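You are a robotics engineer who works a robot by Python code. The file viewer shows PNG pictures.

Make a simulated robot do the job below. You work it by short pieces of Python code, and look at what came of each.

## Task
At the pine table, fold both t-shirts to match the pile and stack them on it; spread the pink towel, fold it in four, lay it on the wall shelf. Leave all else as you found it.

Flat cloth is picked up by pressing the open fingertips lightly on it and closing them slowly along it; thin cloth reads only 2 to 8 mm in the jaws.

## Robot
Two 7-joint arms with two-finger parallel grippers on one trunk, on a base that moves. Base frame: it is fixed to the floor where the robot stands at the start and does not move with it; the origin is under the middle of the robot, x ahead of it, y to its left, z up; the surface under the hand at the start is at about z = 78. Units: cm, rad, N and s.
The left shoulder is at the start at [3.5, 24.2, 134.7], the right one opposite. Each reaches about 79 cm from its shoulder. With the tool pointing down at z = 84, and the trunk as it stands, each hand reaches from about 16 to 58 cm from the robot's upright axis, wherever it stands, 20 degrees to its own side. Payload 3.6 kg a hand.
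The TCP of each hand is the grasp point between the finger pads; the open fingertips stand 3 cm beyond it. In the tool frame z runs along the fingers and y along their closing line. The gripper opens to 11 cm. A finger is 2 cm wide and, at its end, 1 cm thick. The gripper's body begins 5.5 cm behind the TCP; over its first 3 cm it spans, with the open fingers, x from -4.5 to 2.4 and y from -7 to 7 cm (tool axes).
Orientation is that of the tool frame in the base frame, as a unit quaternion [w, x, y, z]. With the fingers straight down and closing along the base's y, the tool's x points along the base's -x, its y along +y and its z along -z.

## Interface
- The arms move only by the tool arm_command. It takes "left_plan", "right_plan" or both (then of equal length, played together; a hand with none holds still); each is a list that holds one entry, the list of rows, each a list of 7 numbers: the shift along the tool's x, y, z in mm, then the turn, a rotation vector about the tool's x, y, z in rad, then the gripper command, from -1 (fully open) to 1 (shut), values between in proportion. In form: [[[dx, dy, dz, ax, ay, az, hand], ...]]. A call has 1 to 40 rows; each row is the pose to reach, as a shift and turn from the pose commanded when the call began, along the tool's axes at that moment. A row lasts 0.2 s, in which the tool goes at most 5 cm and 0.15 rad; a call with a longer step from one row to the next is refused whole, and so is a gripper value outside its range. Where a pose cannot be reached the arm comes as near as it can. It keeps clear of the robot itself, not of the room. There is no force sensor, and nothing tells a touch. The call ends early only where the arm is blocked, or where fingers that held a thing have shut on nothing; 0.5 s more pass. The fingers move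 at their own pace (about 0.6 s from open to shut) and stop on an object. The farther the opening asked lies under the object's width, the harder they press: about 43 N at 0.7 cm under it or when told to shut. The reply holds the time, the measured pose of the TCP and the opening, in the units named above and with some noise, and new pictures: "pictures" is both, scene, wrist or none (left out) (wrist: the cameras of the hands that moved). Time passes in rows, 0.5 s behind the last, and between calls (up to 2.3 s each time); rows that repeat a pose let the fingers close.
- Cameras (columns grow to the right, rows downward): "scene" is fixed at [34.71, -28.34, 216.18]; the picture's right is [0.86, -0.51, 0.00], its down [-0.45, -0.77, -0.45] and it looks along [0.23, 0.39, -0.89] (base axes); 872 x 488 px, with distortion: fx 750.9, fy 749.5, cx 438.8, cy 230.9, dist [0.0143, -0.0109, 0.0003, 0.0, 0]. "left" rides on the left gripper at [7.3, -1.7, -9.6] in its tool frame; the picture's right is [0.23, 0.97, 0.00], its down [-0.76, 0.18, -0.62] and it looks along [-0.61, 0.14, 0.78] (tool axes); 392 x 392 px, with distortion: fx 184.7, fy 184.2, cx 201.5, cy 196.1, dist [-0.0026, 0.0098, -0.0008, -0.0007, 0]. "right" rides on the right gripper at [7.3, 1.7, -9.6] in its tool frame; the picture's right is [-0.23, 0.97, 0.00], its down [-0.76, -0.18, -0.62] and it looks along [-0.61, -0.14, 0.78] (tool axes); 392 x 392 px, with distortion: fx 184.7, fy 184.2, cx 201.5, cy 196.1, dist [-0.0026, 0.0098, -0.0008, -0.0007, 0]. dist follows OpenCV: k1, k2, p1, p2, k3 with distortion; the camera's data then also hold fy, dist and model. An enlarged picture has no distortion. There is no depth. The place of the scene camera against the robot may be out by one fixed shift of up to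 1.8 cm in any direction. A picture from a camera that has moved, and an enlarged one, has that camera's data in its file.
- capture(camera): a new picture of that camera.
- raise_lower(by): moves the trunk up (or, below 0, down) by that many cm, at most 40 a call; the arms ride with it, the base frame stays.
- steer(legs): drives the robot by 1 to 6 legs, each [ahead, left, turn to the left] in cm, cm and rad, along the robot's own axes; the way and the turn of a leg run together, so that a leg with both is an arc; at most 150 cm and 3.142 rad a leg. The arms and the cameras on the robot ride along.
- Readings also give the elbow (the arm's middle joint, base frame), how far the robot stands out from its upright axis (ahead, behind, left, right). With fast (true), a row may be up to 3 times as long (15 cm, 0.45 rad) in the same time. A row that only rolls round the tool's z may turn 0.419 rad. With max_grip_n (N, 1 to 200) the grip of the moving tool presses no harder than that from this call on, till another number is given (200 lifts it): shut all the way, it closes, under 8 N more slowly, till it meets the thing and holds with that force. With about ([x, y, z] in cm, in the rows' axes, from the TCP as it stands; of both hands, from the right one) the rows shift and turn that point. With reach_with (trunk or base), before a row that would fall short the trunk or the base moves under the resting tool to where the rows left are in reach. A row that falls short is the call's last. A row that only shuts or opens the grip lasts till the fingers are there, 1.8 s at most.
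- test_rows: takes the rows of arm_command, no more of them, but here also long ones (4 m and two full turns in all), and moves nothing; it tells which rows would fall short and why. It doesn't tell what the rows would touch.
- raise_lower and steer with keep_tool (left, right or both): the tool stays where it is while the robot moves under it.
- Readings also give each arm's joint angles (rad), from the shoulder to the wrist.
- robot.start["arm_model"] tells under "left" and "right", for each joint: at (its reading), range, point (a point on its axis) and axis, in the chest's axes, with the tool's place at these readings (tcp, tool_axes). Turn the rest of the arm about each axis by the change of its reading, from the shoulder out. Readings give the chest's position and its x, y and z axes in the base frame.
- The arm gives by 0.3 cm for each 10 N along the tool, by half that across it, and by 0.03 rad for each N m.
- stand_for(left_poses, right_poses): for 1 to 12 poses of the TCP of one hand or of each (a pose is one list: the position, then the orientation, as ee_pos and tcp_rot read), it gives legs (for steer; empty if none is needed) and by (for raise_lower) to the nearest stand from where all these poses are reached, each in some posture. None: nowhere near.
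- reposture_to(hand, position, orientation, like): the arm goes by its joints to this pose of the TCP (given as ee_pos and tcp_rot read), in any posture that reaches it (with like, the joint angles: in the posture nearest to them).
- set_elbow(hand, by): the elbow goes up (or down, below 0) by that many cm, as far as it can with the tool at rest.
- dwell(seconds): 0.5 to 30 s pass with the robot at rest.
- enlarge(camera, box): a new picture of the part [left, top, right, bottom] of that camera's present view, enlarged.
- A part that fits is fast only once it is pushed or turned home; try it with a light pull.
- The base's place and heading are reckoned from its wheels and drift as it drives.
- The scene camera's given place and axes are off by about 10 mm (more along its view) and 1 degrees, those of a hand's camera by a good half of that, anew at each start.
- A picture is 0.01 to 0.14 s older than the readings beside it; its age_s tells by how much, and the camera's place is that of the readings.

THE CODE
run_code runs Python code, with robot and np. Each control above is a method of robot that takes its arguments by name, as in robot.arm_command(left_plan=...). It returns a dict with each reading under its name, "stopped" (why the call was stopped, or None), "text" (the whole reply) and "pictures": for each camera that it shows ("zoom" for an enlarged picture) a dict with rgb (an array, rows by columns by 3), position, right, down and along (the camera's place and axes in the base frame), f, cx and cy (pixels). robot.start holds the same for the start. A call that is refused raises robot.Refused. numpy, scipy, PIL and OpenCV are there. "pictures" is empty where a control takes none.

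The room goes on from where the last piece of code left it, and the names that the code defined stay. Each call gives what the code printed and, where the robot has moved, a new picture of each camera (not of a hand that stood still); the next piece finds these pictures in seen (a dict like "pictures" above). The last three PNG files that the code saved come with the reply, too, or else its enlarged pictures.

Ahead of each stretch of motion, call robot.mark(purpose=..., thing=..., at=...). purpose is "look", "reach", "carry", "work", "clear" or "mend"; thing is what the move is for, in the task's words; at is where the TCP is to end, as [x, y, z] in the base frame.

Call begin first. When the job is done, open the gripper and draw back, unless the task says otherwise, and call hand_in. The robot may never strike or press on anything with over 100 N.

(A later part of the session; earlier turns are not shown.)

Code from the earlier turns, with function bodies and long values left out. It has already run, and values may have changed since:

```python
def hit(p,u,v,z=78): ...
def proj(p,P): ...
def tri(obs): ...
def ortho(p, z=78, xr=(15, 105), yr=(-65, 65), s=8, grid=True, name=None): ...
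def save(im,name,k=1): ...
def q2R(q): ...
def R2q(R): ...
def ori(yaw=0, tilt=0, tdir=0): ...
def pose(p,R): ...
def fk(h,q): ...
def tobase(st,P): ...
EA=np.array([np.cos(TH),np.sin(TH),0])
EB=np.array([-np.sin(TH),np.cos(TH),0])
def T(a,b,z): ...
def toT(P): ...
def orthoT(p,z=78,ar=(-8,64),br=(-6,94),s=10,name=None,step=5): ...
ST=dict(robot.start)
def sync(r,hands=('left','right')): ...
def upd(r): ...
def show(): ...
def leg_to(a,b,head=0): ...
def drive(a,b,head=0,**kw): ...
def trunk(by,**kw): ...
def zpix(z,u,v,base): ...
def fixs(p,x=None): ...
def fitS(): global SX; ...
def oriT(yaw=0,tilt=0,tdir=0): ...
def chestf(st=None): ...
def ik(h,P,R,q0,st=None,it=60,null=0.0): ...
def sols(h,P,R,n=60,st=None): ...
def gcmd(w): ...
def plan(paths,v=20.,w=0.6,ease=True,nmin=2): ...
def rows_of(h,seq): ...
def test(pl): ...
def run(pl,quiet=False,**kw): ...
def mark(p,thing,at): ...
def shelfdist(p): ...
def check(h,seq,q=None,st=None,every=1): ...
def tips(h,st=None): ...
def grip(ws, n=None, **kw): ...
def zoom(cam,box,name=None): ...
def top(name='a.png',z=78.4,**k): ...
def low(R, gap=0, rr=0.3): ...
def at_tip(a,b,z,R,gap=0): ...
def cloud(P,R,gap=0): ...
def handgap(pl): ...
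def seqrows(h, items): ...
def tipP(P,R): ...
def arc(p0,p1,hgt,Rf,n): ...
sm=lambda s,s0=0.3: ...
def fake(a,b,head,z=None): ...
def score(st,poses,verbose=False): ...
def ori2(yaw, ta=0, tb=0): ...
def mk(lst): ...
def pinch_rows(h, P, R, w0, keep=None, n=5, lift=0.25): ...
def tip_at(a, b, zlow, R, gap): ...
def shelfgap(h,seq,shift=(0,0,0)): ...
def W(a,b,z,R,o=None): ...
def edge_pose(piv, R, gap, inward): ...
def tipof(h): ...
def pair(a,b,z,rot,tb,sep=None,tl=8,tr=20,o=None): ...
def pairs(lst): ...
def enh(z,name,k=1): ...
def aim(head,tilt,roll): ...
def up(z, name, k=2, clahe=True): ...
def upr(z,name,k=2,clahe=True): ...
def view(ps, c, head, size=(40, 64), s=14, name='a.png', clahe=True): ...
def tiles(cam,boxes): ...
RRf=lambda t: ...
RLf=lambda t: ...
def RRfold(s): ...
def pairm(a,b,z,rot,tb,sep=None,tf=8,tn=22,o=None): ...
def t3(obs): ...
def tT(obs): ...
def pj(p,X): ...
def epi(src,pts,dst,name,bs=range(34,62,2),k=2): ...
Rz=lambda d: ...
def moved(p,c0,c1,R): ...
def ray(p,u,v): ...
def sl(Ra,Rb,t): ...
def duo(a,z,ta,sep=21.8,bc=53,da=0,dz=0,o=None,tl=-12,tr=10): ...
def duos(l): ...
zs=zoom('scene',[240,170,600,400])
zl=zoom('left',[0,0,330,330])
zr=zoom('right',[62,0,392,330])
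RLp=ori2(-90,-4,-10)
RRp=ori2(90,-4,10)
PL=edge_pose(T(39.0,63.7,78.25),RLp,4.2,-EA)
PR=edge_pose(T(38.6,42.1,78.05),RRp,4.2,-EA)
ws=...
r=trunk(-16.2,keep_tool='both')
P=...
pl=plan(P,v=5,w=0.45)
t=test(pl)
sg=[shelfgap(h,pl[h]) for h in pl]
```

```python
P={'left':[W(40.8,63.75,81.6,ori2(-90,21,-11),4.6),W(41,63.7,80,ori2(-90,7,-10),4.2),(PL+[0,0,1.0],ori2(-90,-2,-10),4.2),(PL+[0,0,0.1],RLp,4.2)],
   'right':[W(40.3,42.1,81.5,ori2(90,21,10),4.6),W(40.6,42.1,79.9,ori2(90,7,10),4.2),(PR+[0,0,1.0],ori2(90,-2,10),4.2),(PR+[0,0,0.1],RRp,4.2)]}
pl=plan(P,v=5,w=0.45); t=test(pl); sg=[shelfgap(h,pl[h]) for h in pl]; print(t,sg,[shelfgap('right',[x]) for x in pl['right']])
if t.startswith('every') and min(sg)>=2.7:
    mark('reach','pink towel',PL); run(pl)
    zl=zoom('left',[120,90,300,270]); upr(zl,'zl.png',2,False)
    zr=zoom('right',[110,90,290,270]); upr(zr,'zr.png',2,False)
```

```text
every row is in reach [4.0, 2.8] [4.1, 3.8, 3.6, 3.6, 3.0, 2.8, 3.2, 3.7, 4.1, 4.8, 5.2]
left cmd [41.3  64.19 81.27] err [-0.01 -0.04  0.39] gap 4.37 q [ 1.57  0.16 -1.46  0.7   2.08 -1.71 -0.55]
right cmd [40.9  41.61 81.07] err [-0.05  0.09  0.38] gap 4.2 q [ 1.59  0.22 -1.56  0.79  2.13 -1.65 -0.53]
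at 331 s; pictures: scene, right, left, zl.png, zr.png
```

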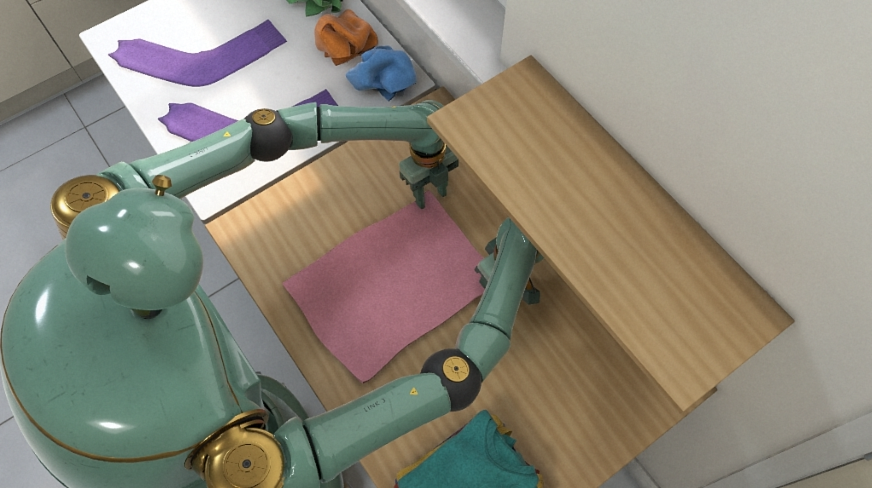

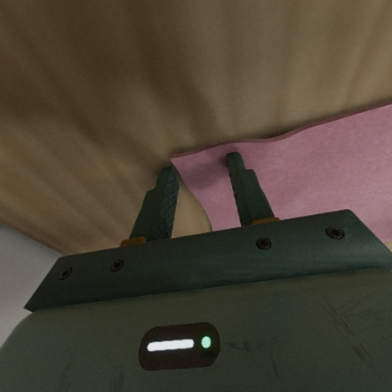

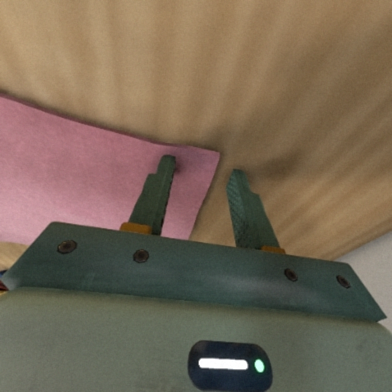

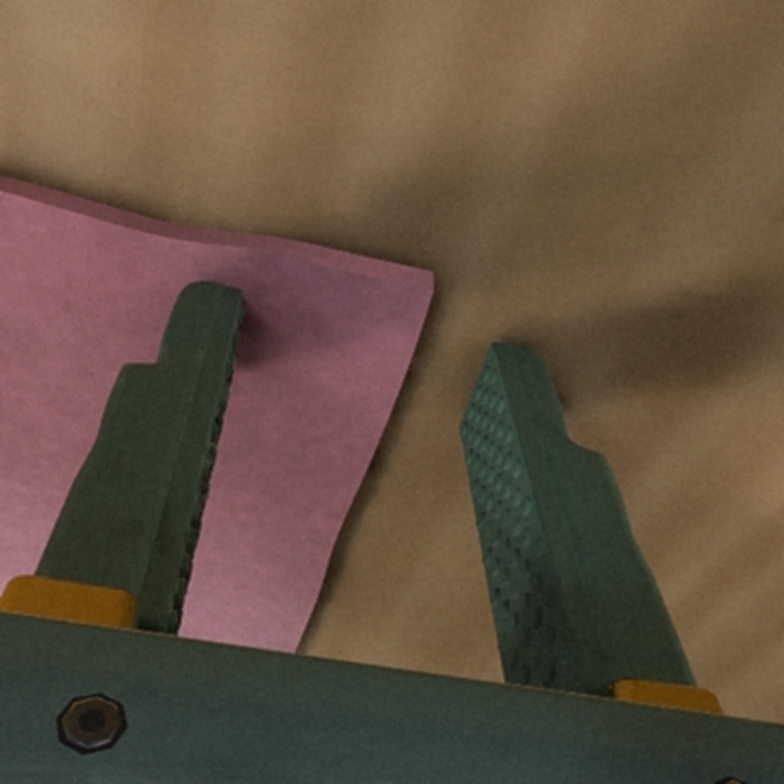

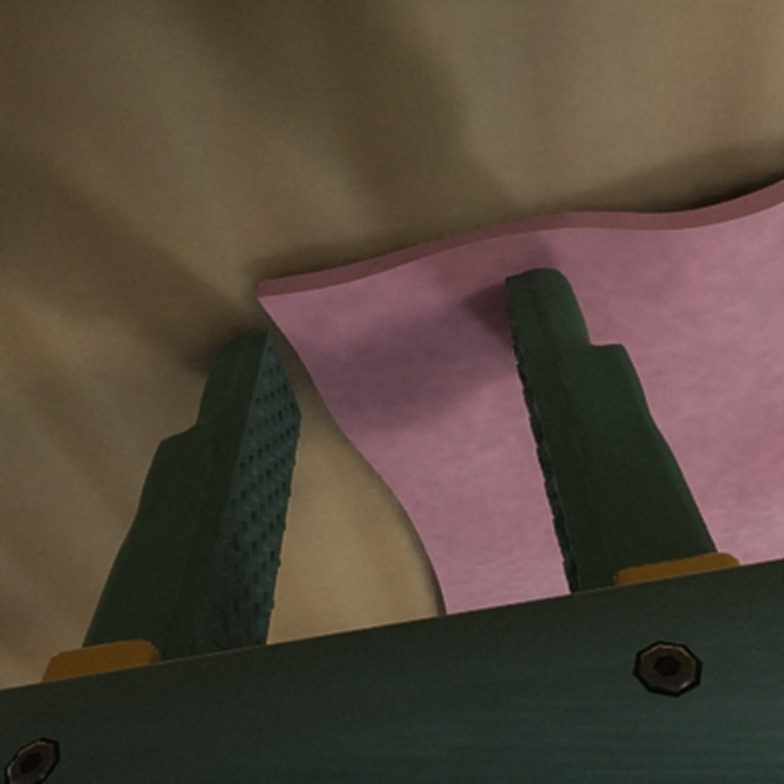

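```python
pl={'left':pinch_rows('left',PL+[0,0,0.25],RLp,4.2,keep=-EA,n=7),'right':pinch_rows('right',PR+[0,0,0.25],RRp,4.2,keep=-EA,n=7)}
mark('work','pink towel',pl['left'][-1][0]); run(pl)
zl=zoom('left',[120,90,300,270]); upr(zl,'zl.png',2,False)
zr=zoom('right',[110,90,290,270]); upr(zr,'zr.png',2,False)
print(toT(tipof('left')),toT(tipof('right')))
```

```text
left cmd [39.66 64.21 81.79] err [-0.03 -0.04 -0.07] gap 0.41 q [ 1.56  0.24 -1.47  0.89  2.08 -1.71 -0.45]
right cmd [39.26 41.59 81.59] err [-0.01  0.13  0.05] gap 0.5 q [ 1.6   0.29 -1.57  0.95  2.13 -1.63 -0.44]
[39.45 63.69 78.84] [39.05 42.11 78.64]
at 334 s; pictures: scene, right, left, zl.png, zr.png
```

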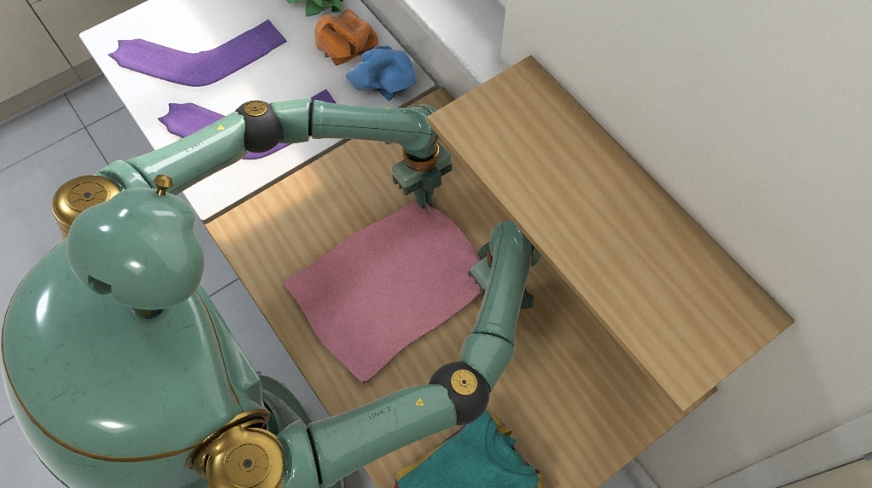

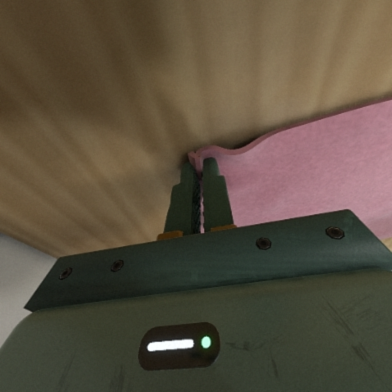

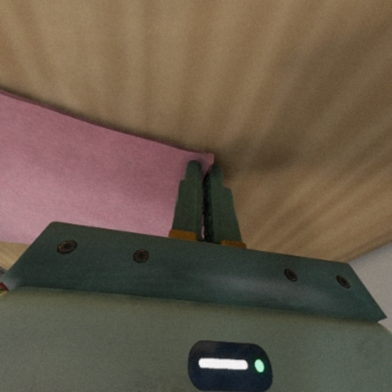

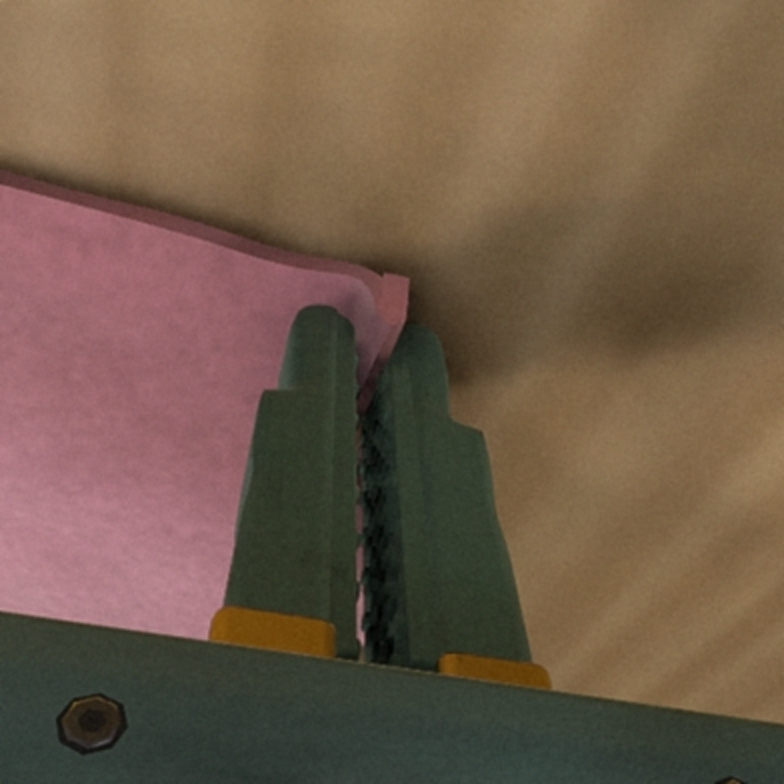

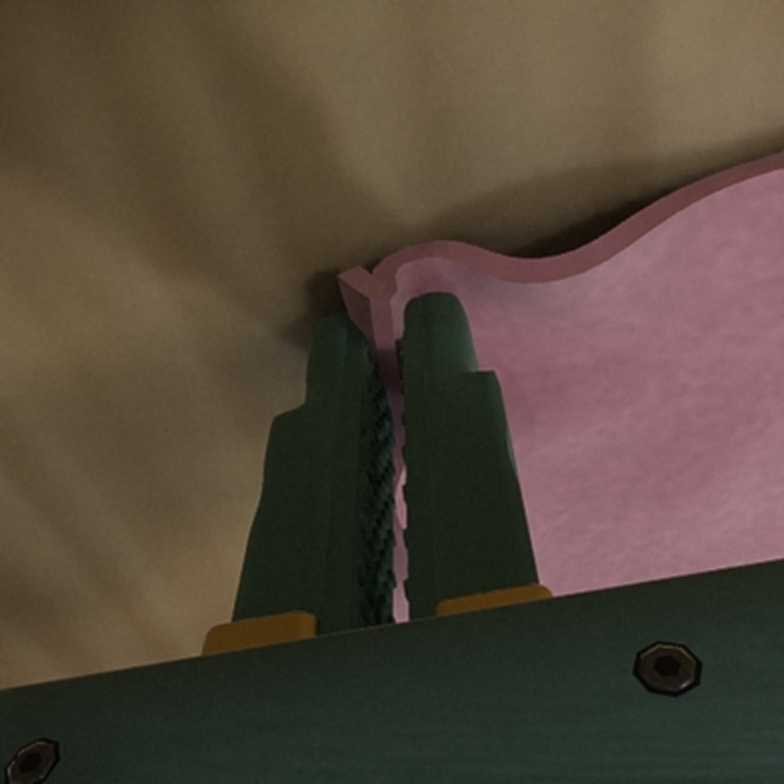

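```python
kw=dict(sep=21.6,bc=52.9,tl=-10,tr=10)
fold=[duo(36.3,81.6,5,da=-0.3,**kw),duo(31,86.8,12,da=-0.2,**kw),duo(24.6,92.3,8,**kw),duo(18.5,88.2,1,da=0.3,**kw),duo(13.8,83.5,-4,da=0.7,sep=21.8,bc=52.7,tl=-10,tr=10)]
P=duos(fold); pl=plan(P,v=9,w=0.4); t=test(pl); sg=[shelfgap(h,pl[h]) for h in pl]; print(t,sg,handgap(pl))
if t.startswith('every') and min(sg)>=2.7:
    mark('work','pink towel',P['left'][-1][0]); run(pl)
    zl=zoom('left',[30,0,330,300]); upr(zl,'zl.png',2,False)
    zr=zoom('right',[62,0,362,300]); upr(zr,'zr.png',2,False)
    zs=zoom('scene',[240,170,600,400],'zs.png')
```

```text
every row is in reach [3.7, 1.6] 15.1
at 334 s; pictures: scene
```

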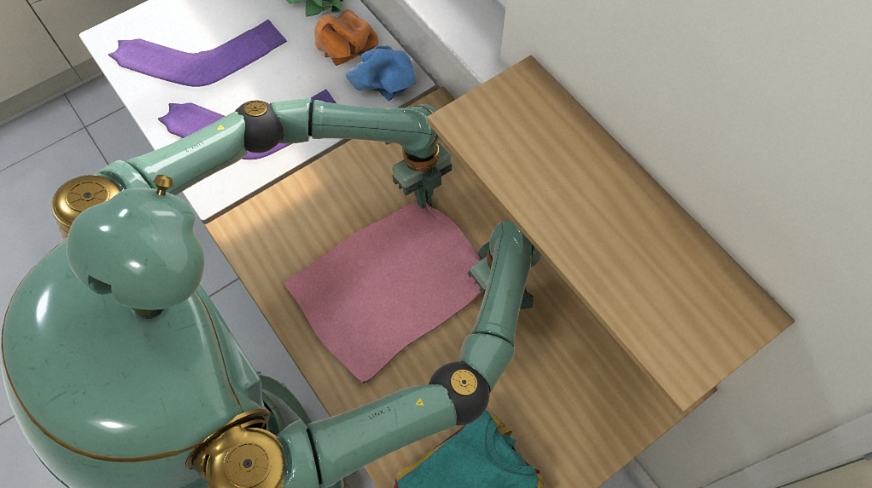

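```python
fold=[duo(38.2,79.8,7,da=-0.4,**kw),duo(35.8,82,16,da=-0.3,**kw),duo(31,86.8,20,da=-0.2,**kw),duo(24.6,92.3,11,**kw),duo(18.5,88.2,2,da=0.3,**kw),duo(13.8,83.5,-4,da=0.7,sep=21.8,bc=52.7,tl=-10,tr=10)]
P=duos(fold); pl=plan(P,v=9,w=0.45); t=test(pl); sg=[shelfgap(h,pl[h]) for h in pl]; print(t,sg,handgap(pl))
if t.startswith('every') and min(sg)>=2.7:
    mark('work','pink towel',P['left'][-1][0]); run(pl)
    zl=zoom('left',[30,0,330,300]); upr(zl,'zl.png',2,False)
    zr=zoom('right',[62,0,362,300]); upr(zr,'zr.png',2,False)
    zs=zoom('scene',[240,170,600,400],'zs.png')
```

```text
every row is in reach [4.5, 3.2] 14.7
left cmd [14.01 64.12 86.45] err [ 0.01 -0.04 -0.01] gap 0.41 q [ 1.69  0.72 -1.67  2.25  1.95 -1.58  0.4 ]
right cmd [14.71 41.28 86.45] err [-0.    0.05 -0.1 ] gap 0.43 q [ 1.76  0.75 -1.75  2.24  1.94 -1.49  0.35]
at 339 s; pictures: scene, right, left, zl.png, zr.png, zs.png
```

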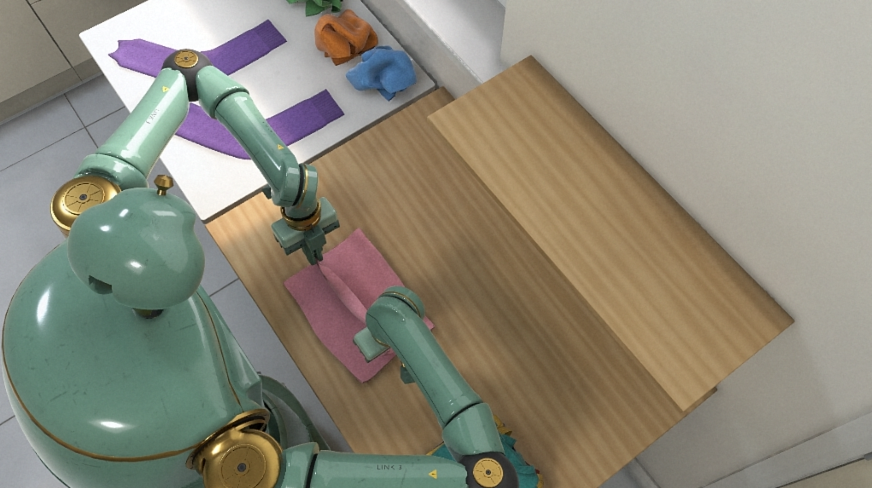

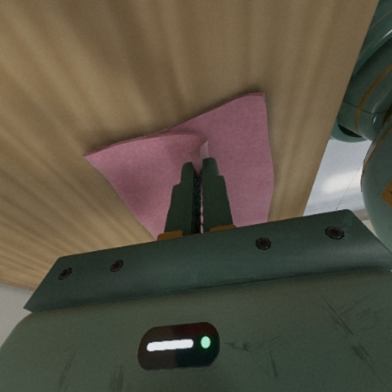

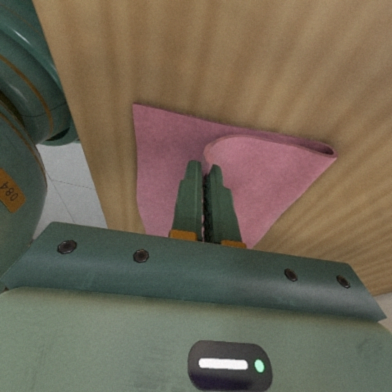

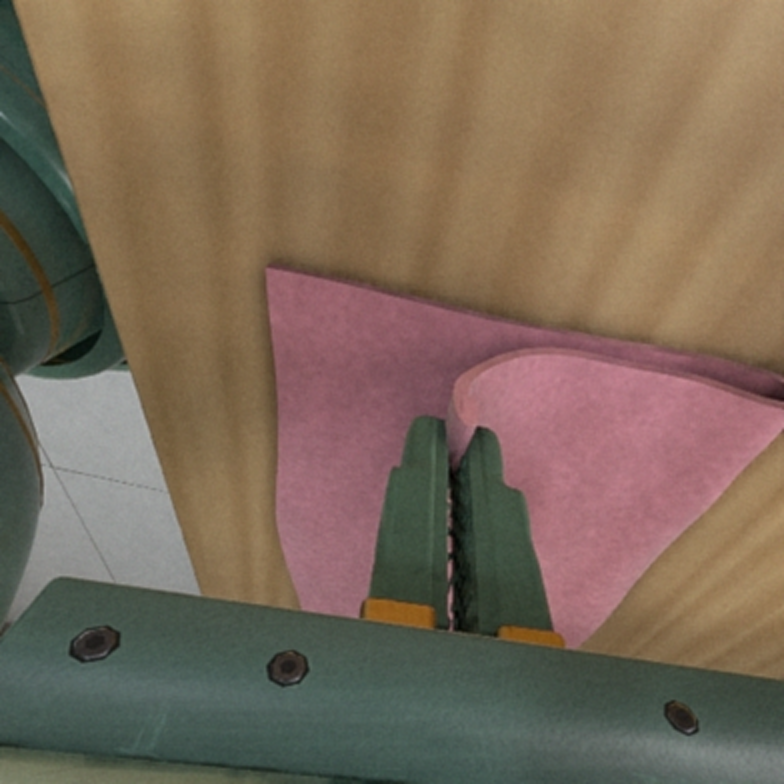

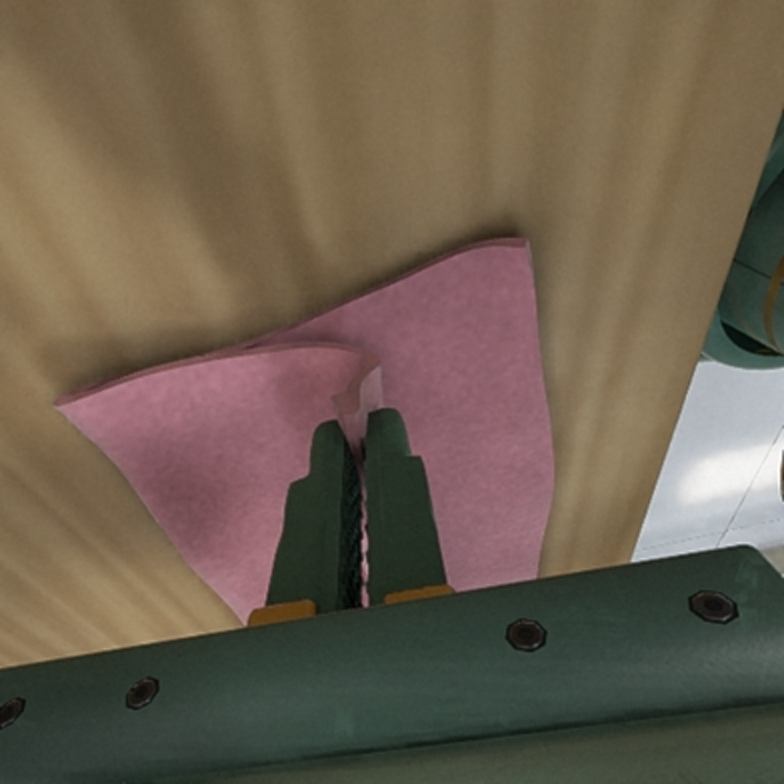

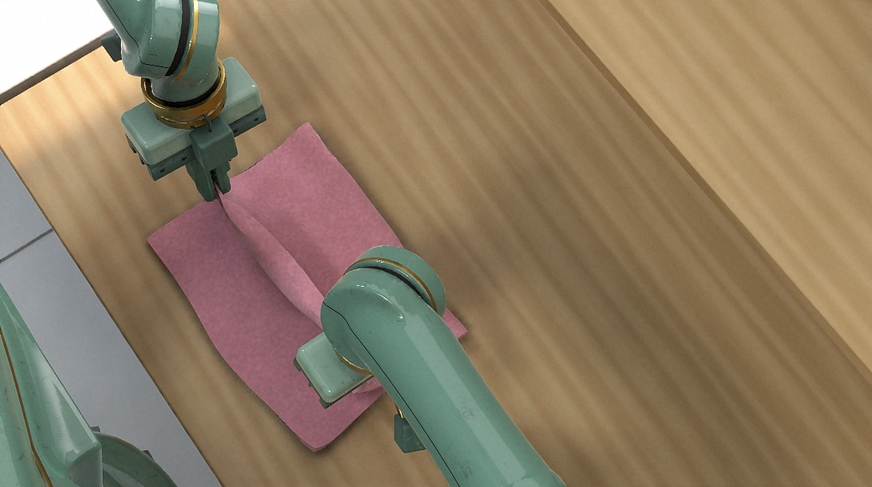

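```python
zl=zoom('left',[50,0,392,330]); zr=zoom('right',[0,0,342,330])
orthoT(zl,78.4,(2,28),(50,72),28,'o2.png',1)
orthoT(zr,78.4,(2,28),(34,56),28,'o3.png',1)
orthoT(zs,78.4,(2,28),(34,70),24,'o1.png',2)
print(toT(np.array(zl['position'])),toT(np.array(zr['position'])))
```

```text
[13.08 72.9  94.77] [13.61 32.55 94.69]
at 339 s; pictures: o2.png, o3.png, o1.png
```

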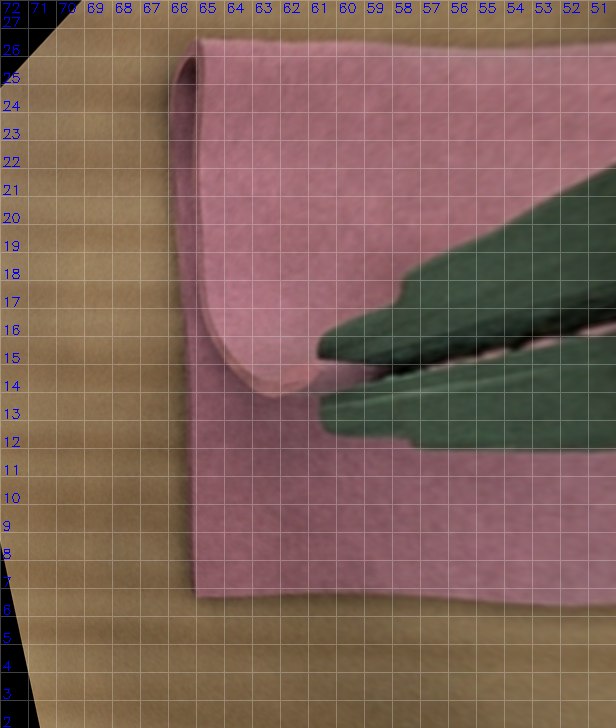

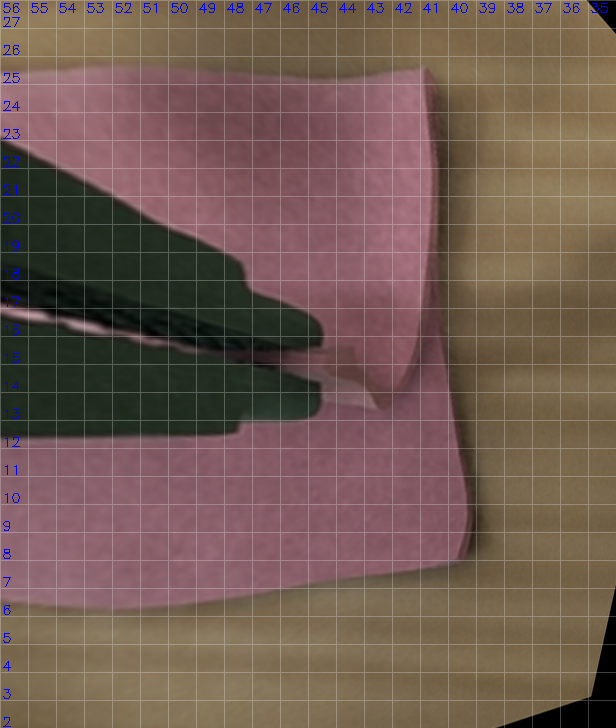

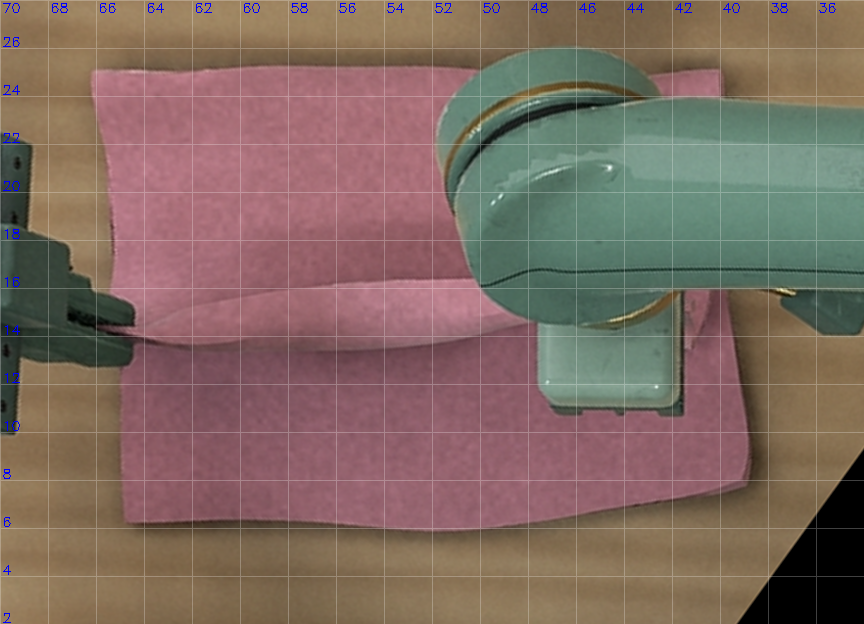

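```python
k2=dict(sep=21.8,bc=52.4,tl=-10,tr=10,dz=-0.15)
dn=[duo(11.5,81,-6,da=0.8,**k2),duo(9.9,79.5,-7,da=0.8,**k2)]
P=duos(dn); pl=plan(P,v=5,w=0.45); t=test(pl); print(t)
if t.startswith('every'):
    mark('work','pink towel',P['left'][-1][0]); ok=run(pl)
    rel=[duo(9.3,79.7,-7,da=0.8,o=1.6,**k2),duo(7.5,79.8,-9,da=0.8,o=2.4,**k2),duo(5.2,79.8,-12,da=0.8,o=2.4,**k2),duo(5.2,82,-12,da=0.8,o=3,**k2),duo(7.5,87,-10,da=0.8,o=4,**k2)]
    P=duos(rel); pl=plan(P,v=[4,5,5,7,9],w=0.45); t=test(pl); print(t)
    check('left',pl['left'],every=3)
    zl=zoom('left',[90,60,330,300]); upr(zl,'zl.png',2,False)
    zr=zoom('right',[62,60,302,300]); upr(zr,'zr.png',2,False)
    zs=zoom('scene',[240,200,500,400],'zs.png')
```

```text
every row is in reach
left cmd [10.27 63.82 82.43] err [0.   0.01 0.04] gap 0.41 q [ 1.58  0.72 -1.73  2.3   1.82 -1.52  0.45]
right cmd [11.07 40.98 82.28] err [-0.03  0.03 -0.06] gap 0.43 q [ 1.65  0.76 -1.8   2.29  1.81 -1.45  0.38]
every row is in reach
l [10.04 63.82 82.53] err 0.0 [ 1.56  0.72 -1.71  2.31  1.82 -1.55  0.45] marg 0.21 elb [ 10.48  95.75 104.73] shelf 28.3
l [ 7.61 63.81 82.72] err 0.0 [ 1.54  0.73 -1.7   2.36  1.84 -1.57  0.5 ] marg 0.15 elb [ 10.26  95.85 104.22] shelf 29.8
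l [ 5.82 63.81 83.69] err 0.0 [ 1.54  0.73 -1.69  2.4   1.9  -1.59  0.54] marg 0.11 elb [ 10.28  95.88 104.37] shelf 30.4
l [ 6.93 63.81 88.16] err 0.0 [ 1.67  0.73 -1.63  2.42  2.06 -1.62  0.56] marg 0.09 elb [ 10.88  95.98 107.68] shelf 28.8
at 341 s; pictures: scene, right, left, zl.png, zr.png, zs.png
```

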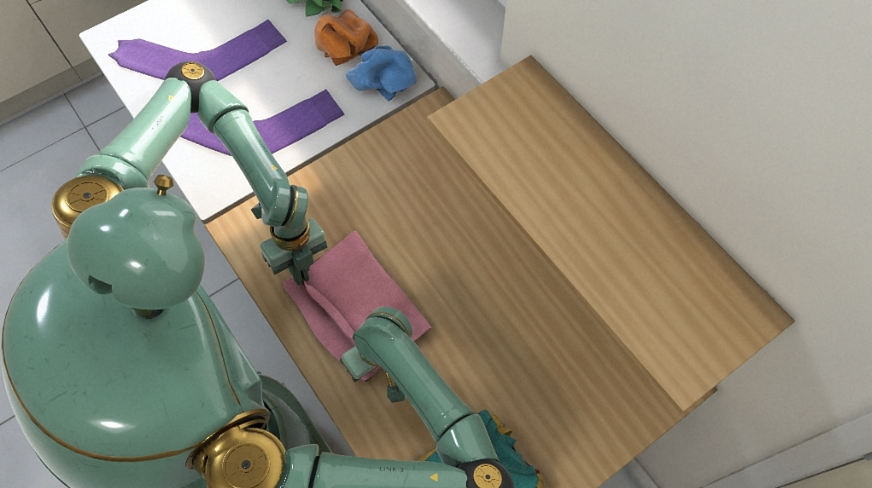

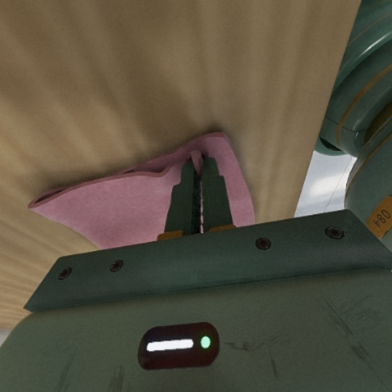

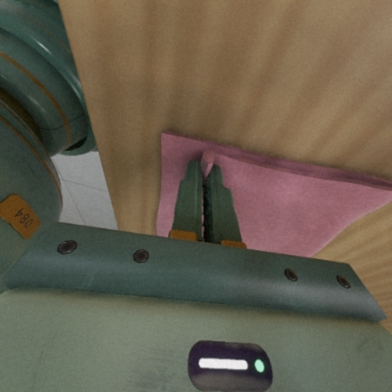

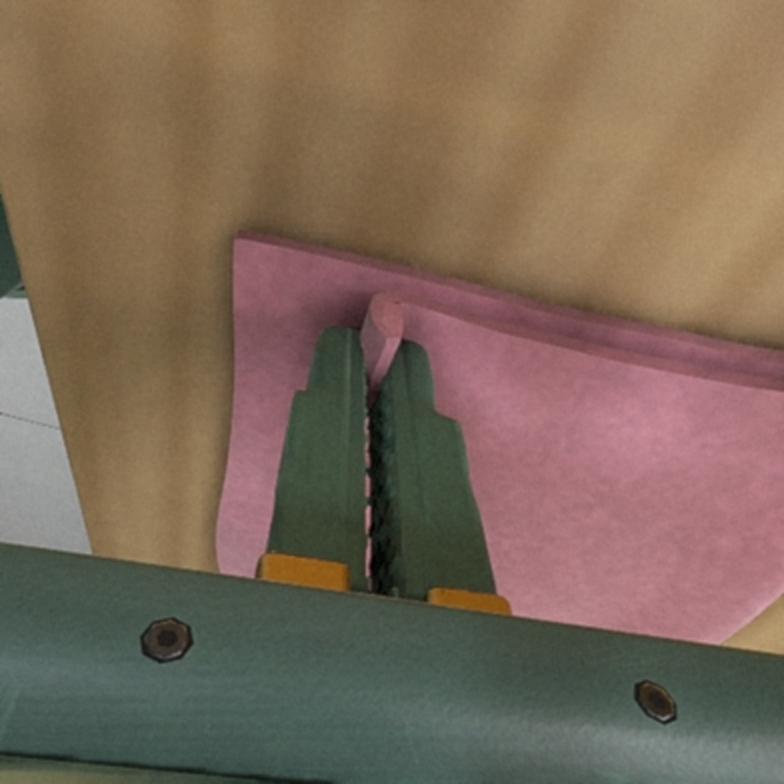

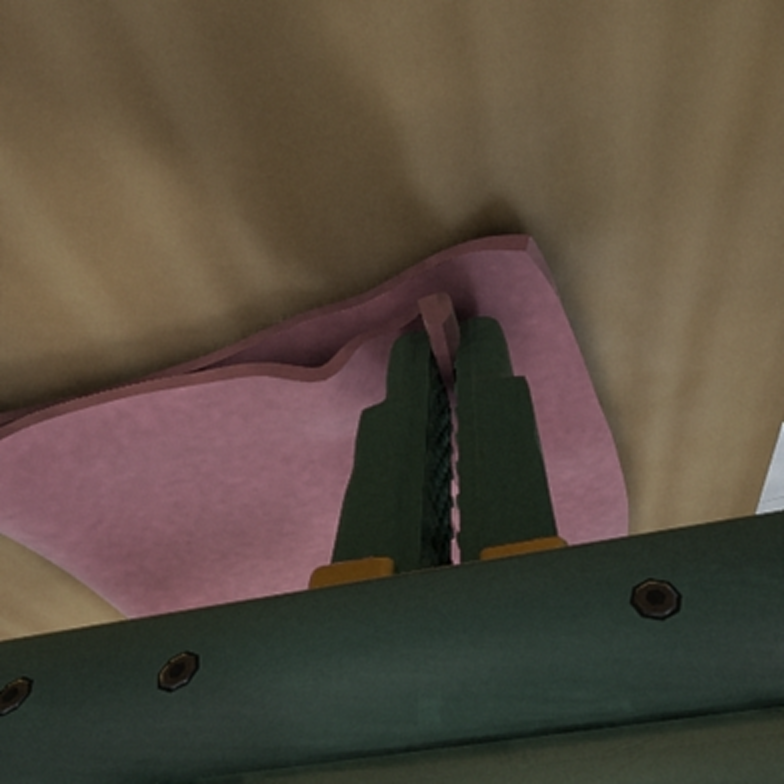

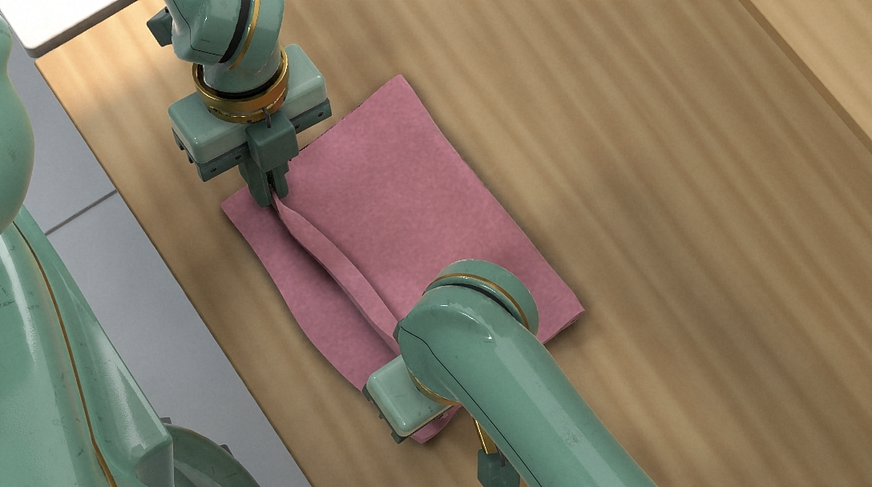

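```python
mark('clear','pink towel',P['left'][-1][0]); run(pl)
zl=zoom('left',[60,30,360,330]); upr(zl,'zl.png',2,False)
zr=zoom('right',[32,30,332,330]); upr(zr,'zr.png',2,False)
zs=zoom('scene',[240,200,500,400],'zs.png')
```

```text
left cmd [ 8.02 63.81 89.91] err [-0.11 -0.01  0.04] gap 4.01 q [ 1.78  0.73 -1.67  2.4   2.13 -1.58  0.52]
right cmd [ 8.82 40.99 89.76] err [-0.03  0.02 -0.15] gap 3.98 q [ 1.86  0.78 -1.76  2.4   2.11 -1.5   0.43]
at 344 s; pictures: scene, right, left, zl.png, zr.png, zs.png
```

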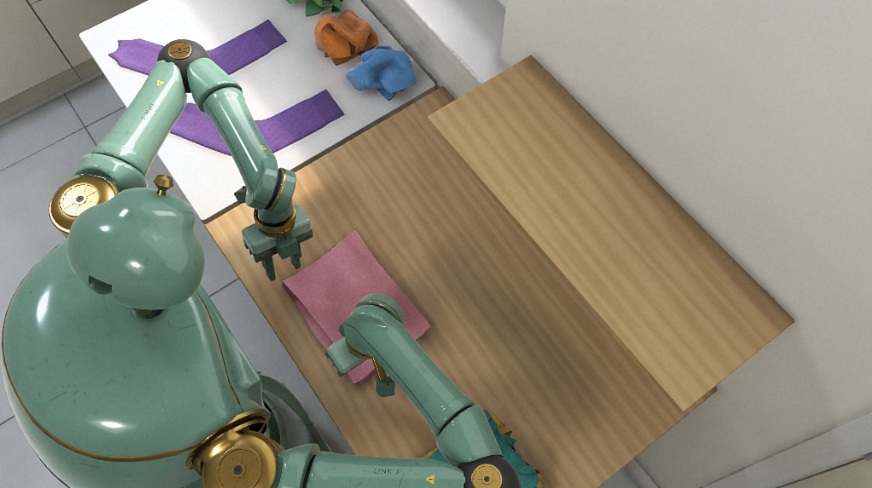

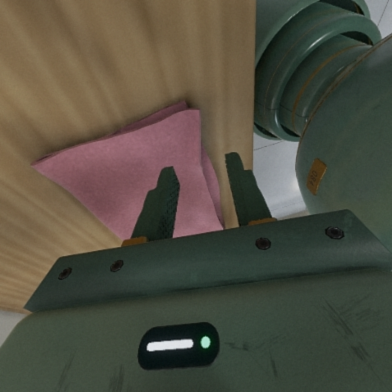

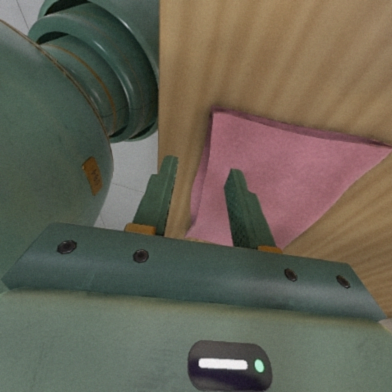

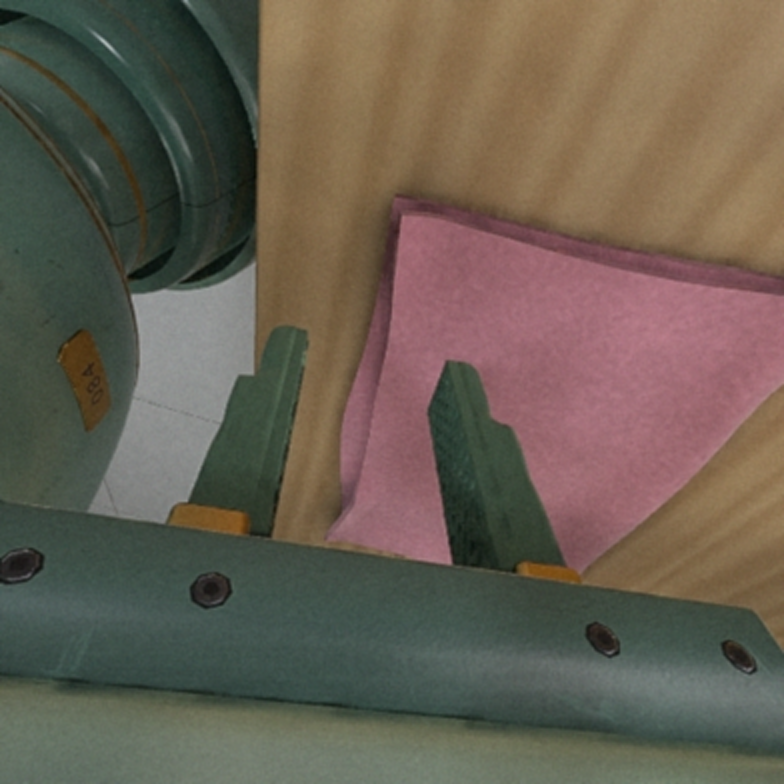

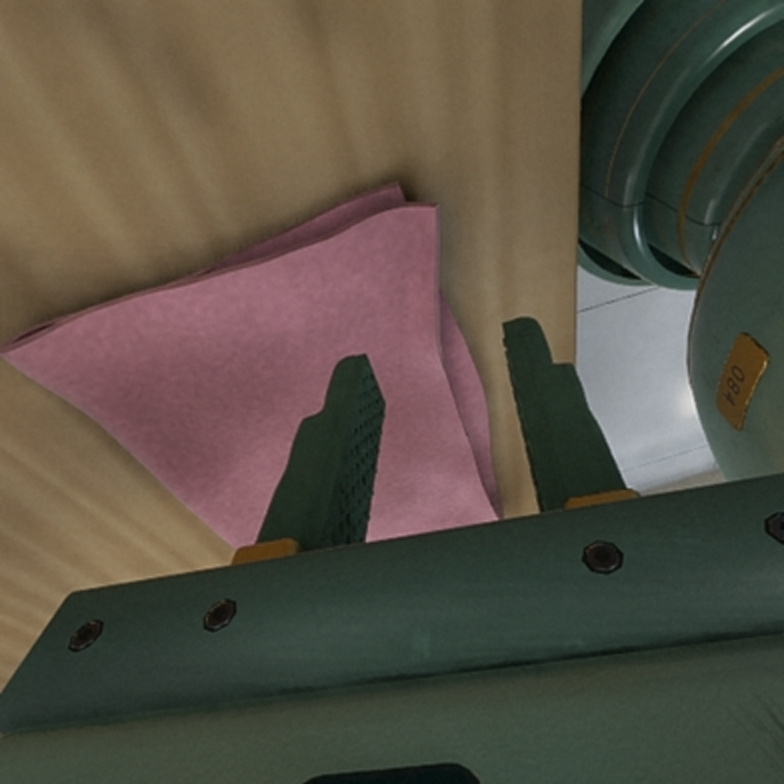

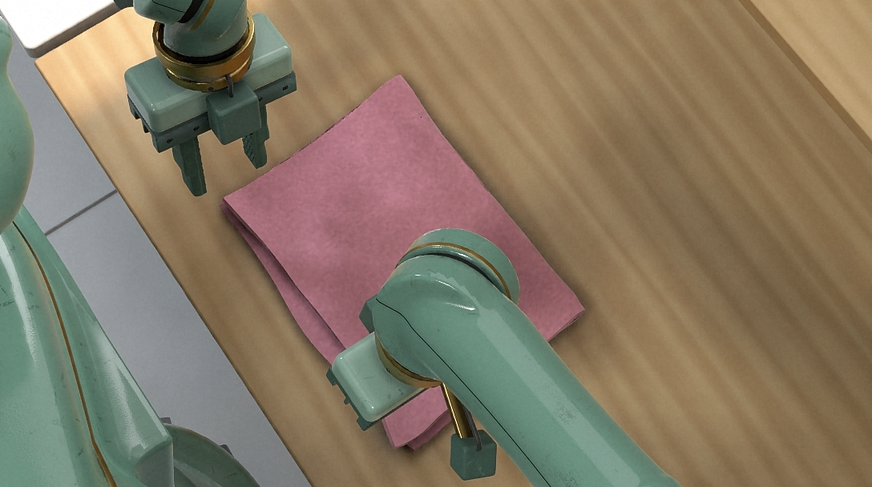

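```python
zl=zoom('left',[110,30,392,312]); zr=zoom('right',[0,30,282,312])
orthoT(zl,78.7,(2,28),(50,72),28,'o2.png',1)
orthoT(zr,78.7,(2,28),(34,56),28,'o3.png',1)
orthoT(zs,78.7,(2,28),(34,70),24,'o1.png',2)
```

```text
at 344 s; pictures: o2.png, o3.png, o1.png
```

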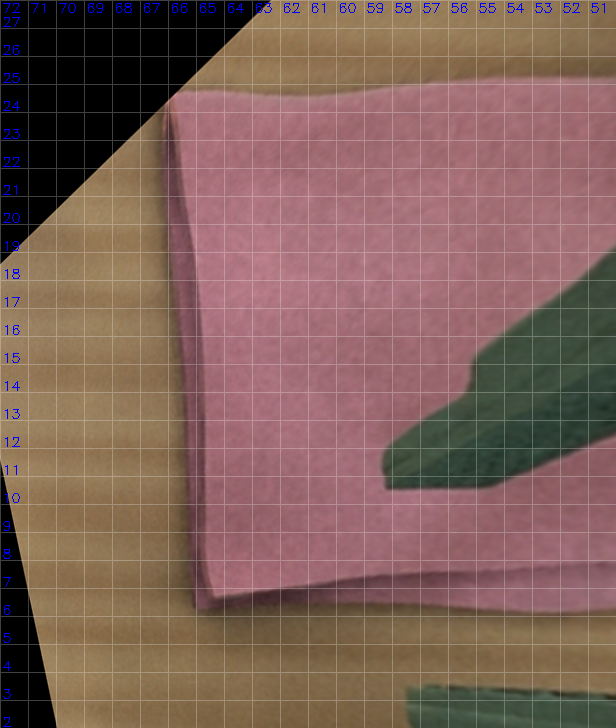

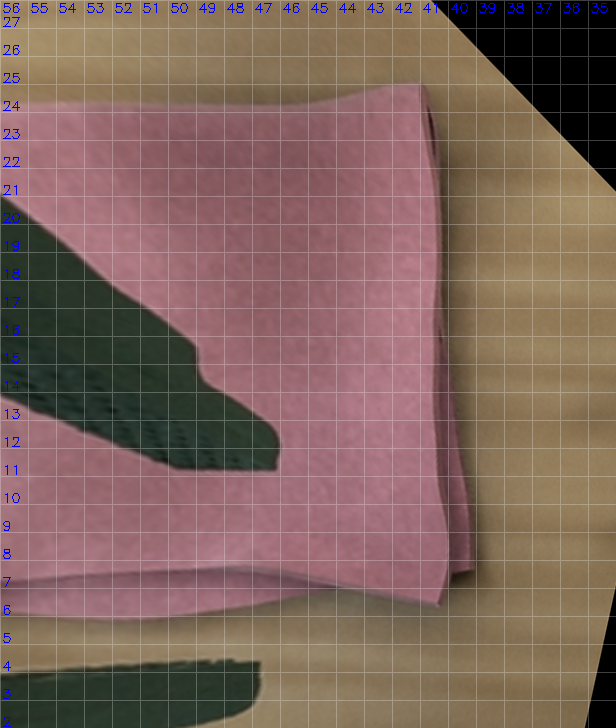

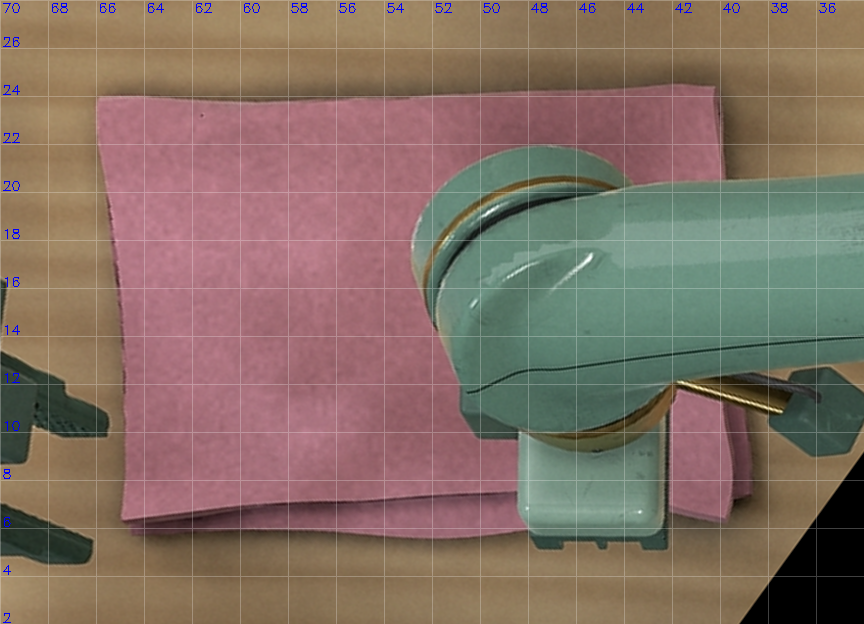

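```python
import time
def fposes(fn,t1,t2):
    l=[fn(15.4,63.5,78.5,0,-5,14.4,t1,t2),fn(15.4,52.8,88,0,0,14.4,t1,t2),fn(15.4,43.5,80,0,-5,14.4,t1,t2),fn(15.4,38.5,80,0,-8,14.4,t1,t2)] if fn is pair else \
      [fn(15.4,63.5,78.5,0,5,14.4,t1,t2),fn(15.4,52.8,88,0,0,14.4,t1,t2),fn(15.4,43.5,80,0,5,14.4,t1,t2),fn(15.4,38.5,80,0,8,14.4,t1,t2)]
    return l
def ps(l): return {'left':[(w[0][0],w[0][1]) for w in l],'right':[(w[1][0],w[1][1]) for w in l]}
t0=time.time()
for fn in (pair,pairm):
    l=fposes(fn,4,12)
    print(fn.__name__,[w[0][1][:,2].round(2) for w in l][:1], handgap({'left':[(w[0][0],w[0][1],0.5) for w in l],'right':[(w[1][0],w[1][1],0.5) for w in l]}))
    for a in (-23.5,-28):
      for z in (111.4,118):
        print(a,z,[round(score(fake(a,b,0,z),ps(l)),2) for b in (48,51,53,56)])
print(time.time()-t0)
```

```text
pair [array([ 0.08, -0.08, -0.99])] 6.0
-23.5 111.4 [np.float64(0.02), np.float64(0.02), np.float64(-1.59), np.float64(-4.92)]
-23.5 118 [np.float64(0.07), np.float64(0.16), np.float64(0.16), np.float64(0.1)]
-28 111.4 [np.float64(0.06), np.float64(0.14), np.float64(0.1), np.float64(0.05)]
-28 118 [np.float64(0.08), np.float64(0.18), np.float64(0.13), np.float64(-1.64)]
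pairm [array([ 0.21, -0.07, -0.97])] 6.0
-23.5 111.4 [np.float64(-6.09), np.float64(-3.38), np.float64(-1.24), np.float64(0.04)]
-23.5 118 [np.float64(-4.69), np.float64(0.09), np.float64(0.17), np.float64(0.17)]
-28 111.4 [np.float64(-3.86), np.float64(0.08), np.float64(0.11), np.float64(0.15)]
-28 118 [np.float64(-11.3), np.float64(-3.53), np.float64(0.07), np.float64(0.18)]
1.3627221584320068
at 344 s; pictures: none, as the robot has not moved
```

```python
RLp=ori2(-180,4,-5); RRp=ori2(0,10,-5)
mark('reach','pink towel',T(22.8,63.7,81.5))
trunk(7); print(ST['chest position'],toT(tipof('left')),toT(tipof('right')))
PL=edge_pose(T(22.7,62.2,78.75),RLp,4.3,-EB); PR=edge_pose(T(8.4,61.3,78.55),RRp,4.3,-EB)
P={'left':[W(17,65,91,ori2(-135,0,-8),4.3),(PL+[0,0,5],RLp,4.3)],'right':[W(7.5,50,91,ori2(45,0,3),4.3),(PR+[0,0,5],RRp,4.3)]}
pl=plan(P,v=14,w=0.7); t=test(pl); sg=[shelfgap(h,pl[h]) for h in pl]; print(t,sg,handgap(pl))
check('left',pl['left'],every=3);check('right',pl['right'],every=3)
```

```text
[15.81, 21.31, 118.43] [ 7.41 63.32 93.91] [ 8.28 41.56 93.65]
every row is in reach [12.9, 21.1] 5.3
l [ 8.54 63.99 96.78] err 0.0 [ 1.75  0.73 -1.71  2.3   2.13 -1.55  0.36] marg 0.21 elb [  8.72  95.76 118.47] shelf 27.3
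l [12.97 65.05 95.85] err 0.0 [ 1.68  0.73 -1.65  2.19  2.08 -1.64 -0.04] marg 0.32 elb [  8.59  95.9  116.85] shelf 24.5
l [16.91 65.42 94.02] err 0.0 [ 1.57  0.72 -1.58  2.1   1.95 -1.67 -0.47] marg 0.41 elb [  8.48  95.7  114.36] shelf 22.4
l [20.02 65.12 91.1 ] err 0.0 [ 1.48  0.66 -1.55  1.97  1.86 -1.7  -0.92] marg 0.54 elb [  9.09  94.12 111.83] shelf 19.8
l [22.26 64.68 87.15] err 0.0 [ 1.37  0.61 -1.52  1.85  1.72 -1.68 -1.34] marg 0.66 elb [  9.13  92.61 108.81] shelf 18.6
r [ 8.67 41.38 96.55] err 0.0 [ 1.76  0.76 -1.73  2.32  2.11 -1.52  0.44] marg 0.20 elb [  8.73   9.51 118.59] shelf 26.7
r [ 7.91 44.86 95.76] err 0.0 [ 1.79  0.59 -1.78  2.33  1.98 -1.5   0.99] marg 0.18 elb [ 11.55  13.92 119.52] shelf 27.4
r [ 7.5  49.7  94.05] err 0.0 [ 1.82  0.33 -1.84  2.25  1.91 -1.51  1.57] marg 0.27 elb [ 14.37  21.47 120.23] shelf 24.9
r [ 7.51 55.83 91.12] err 0.0 [ 1.79  0.05 -1.9   2.07  1.83 -1.54  2.11] marg 0.44 elb [ 15.23  30.08 119.29] shelf 23.8
r [ 7.81 62.75 87.01] err 0.0 [ 1.67 -0.22 -1.93  1.75  1.82 -1.65  2.49] marg 0.18 elb [ 13.61  38.43 115.47] shelf 24.8
at 346 s; pictures: scene, right, left
```

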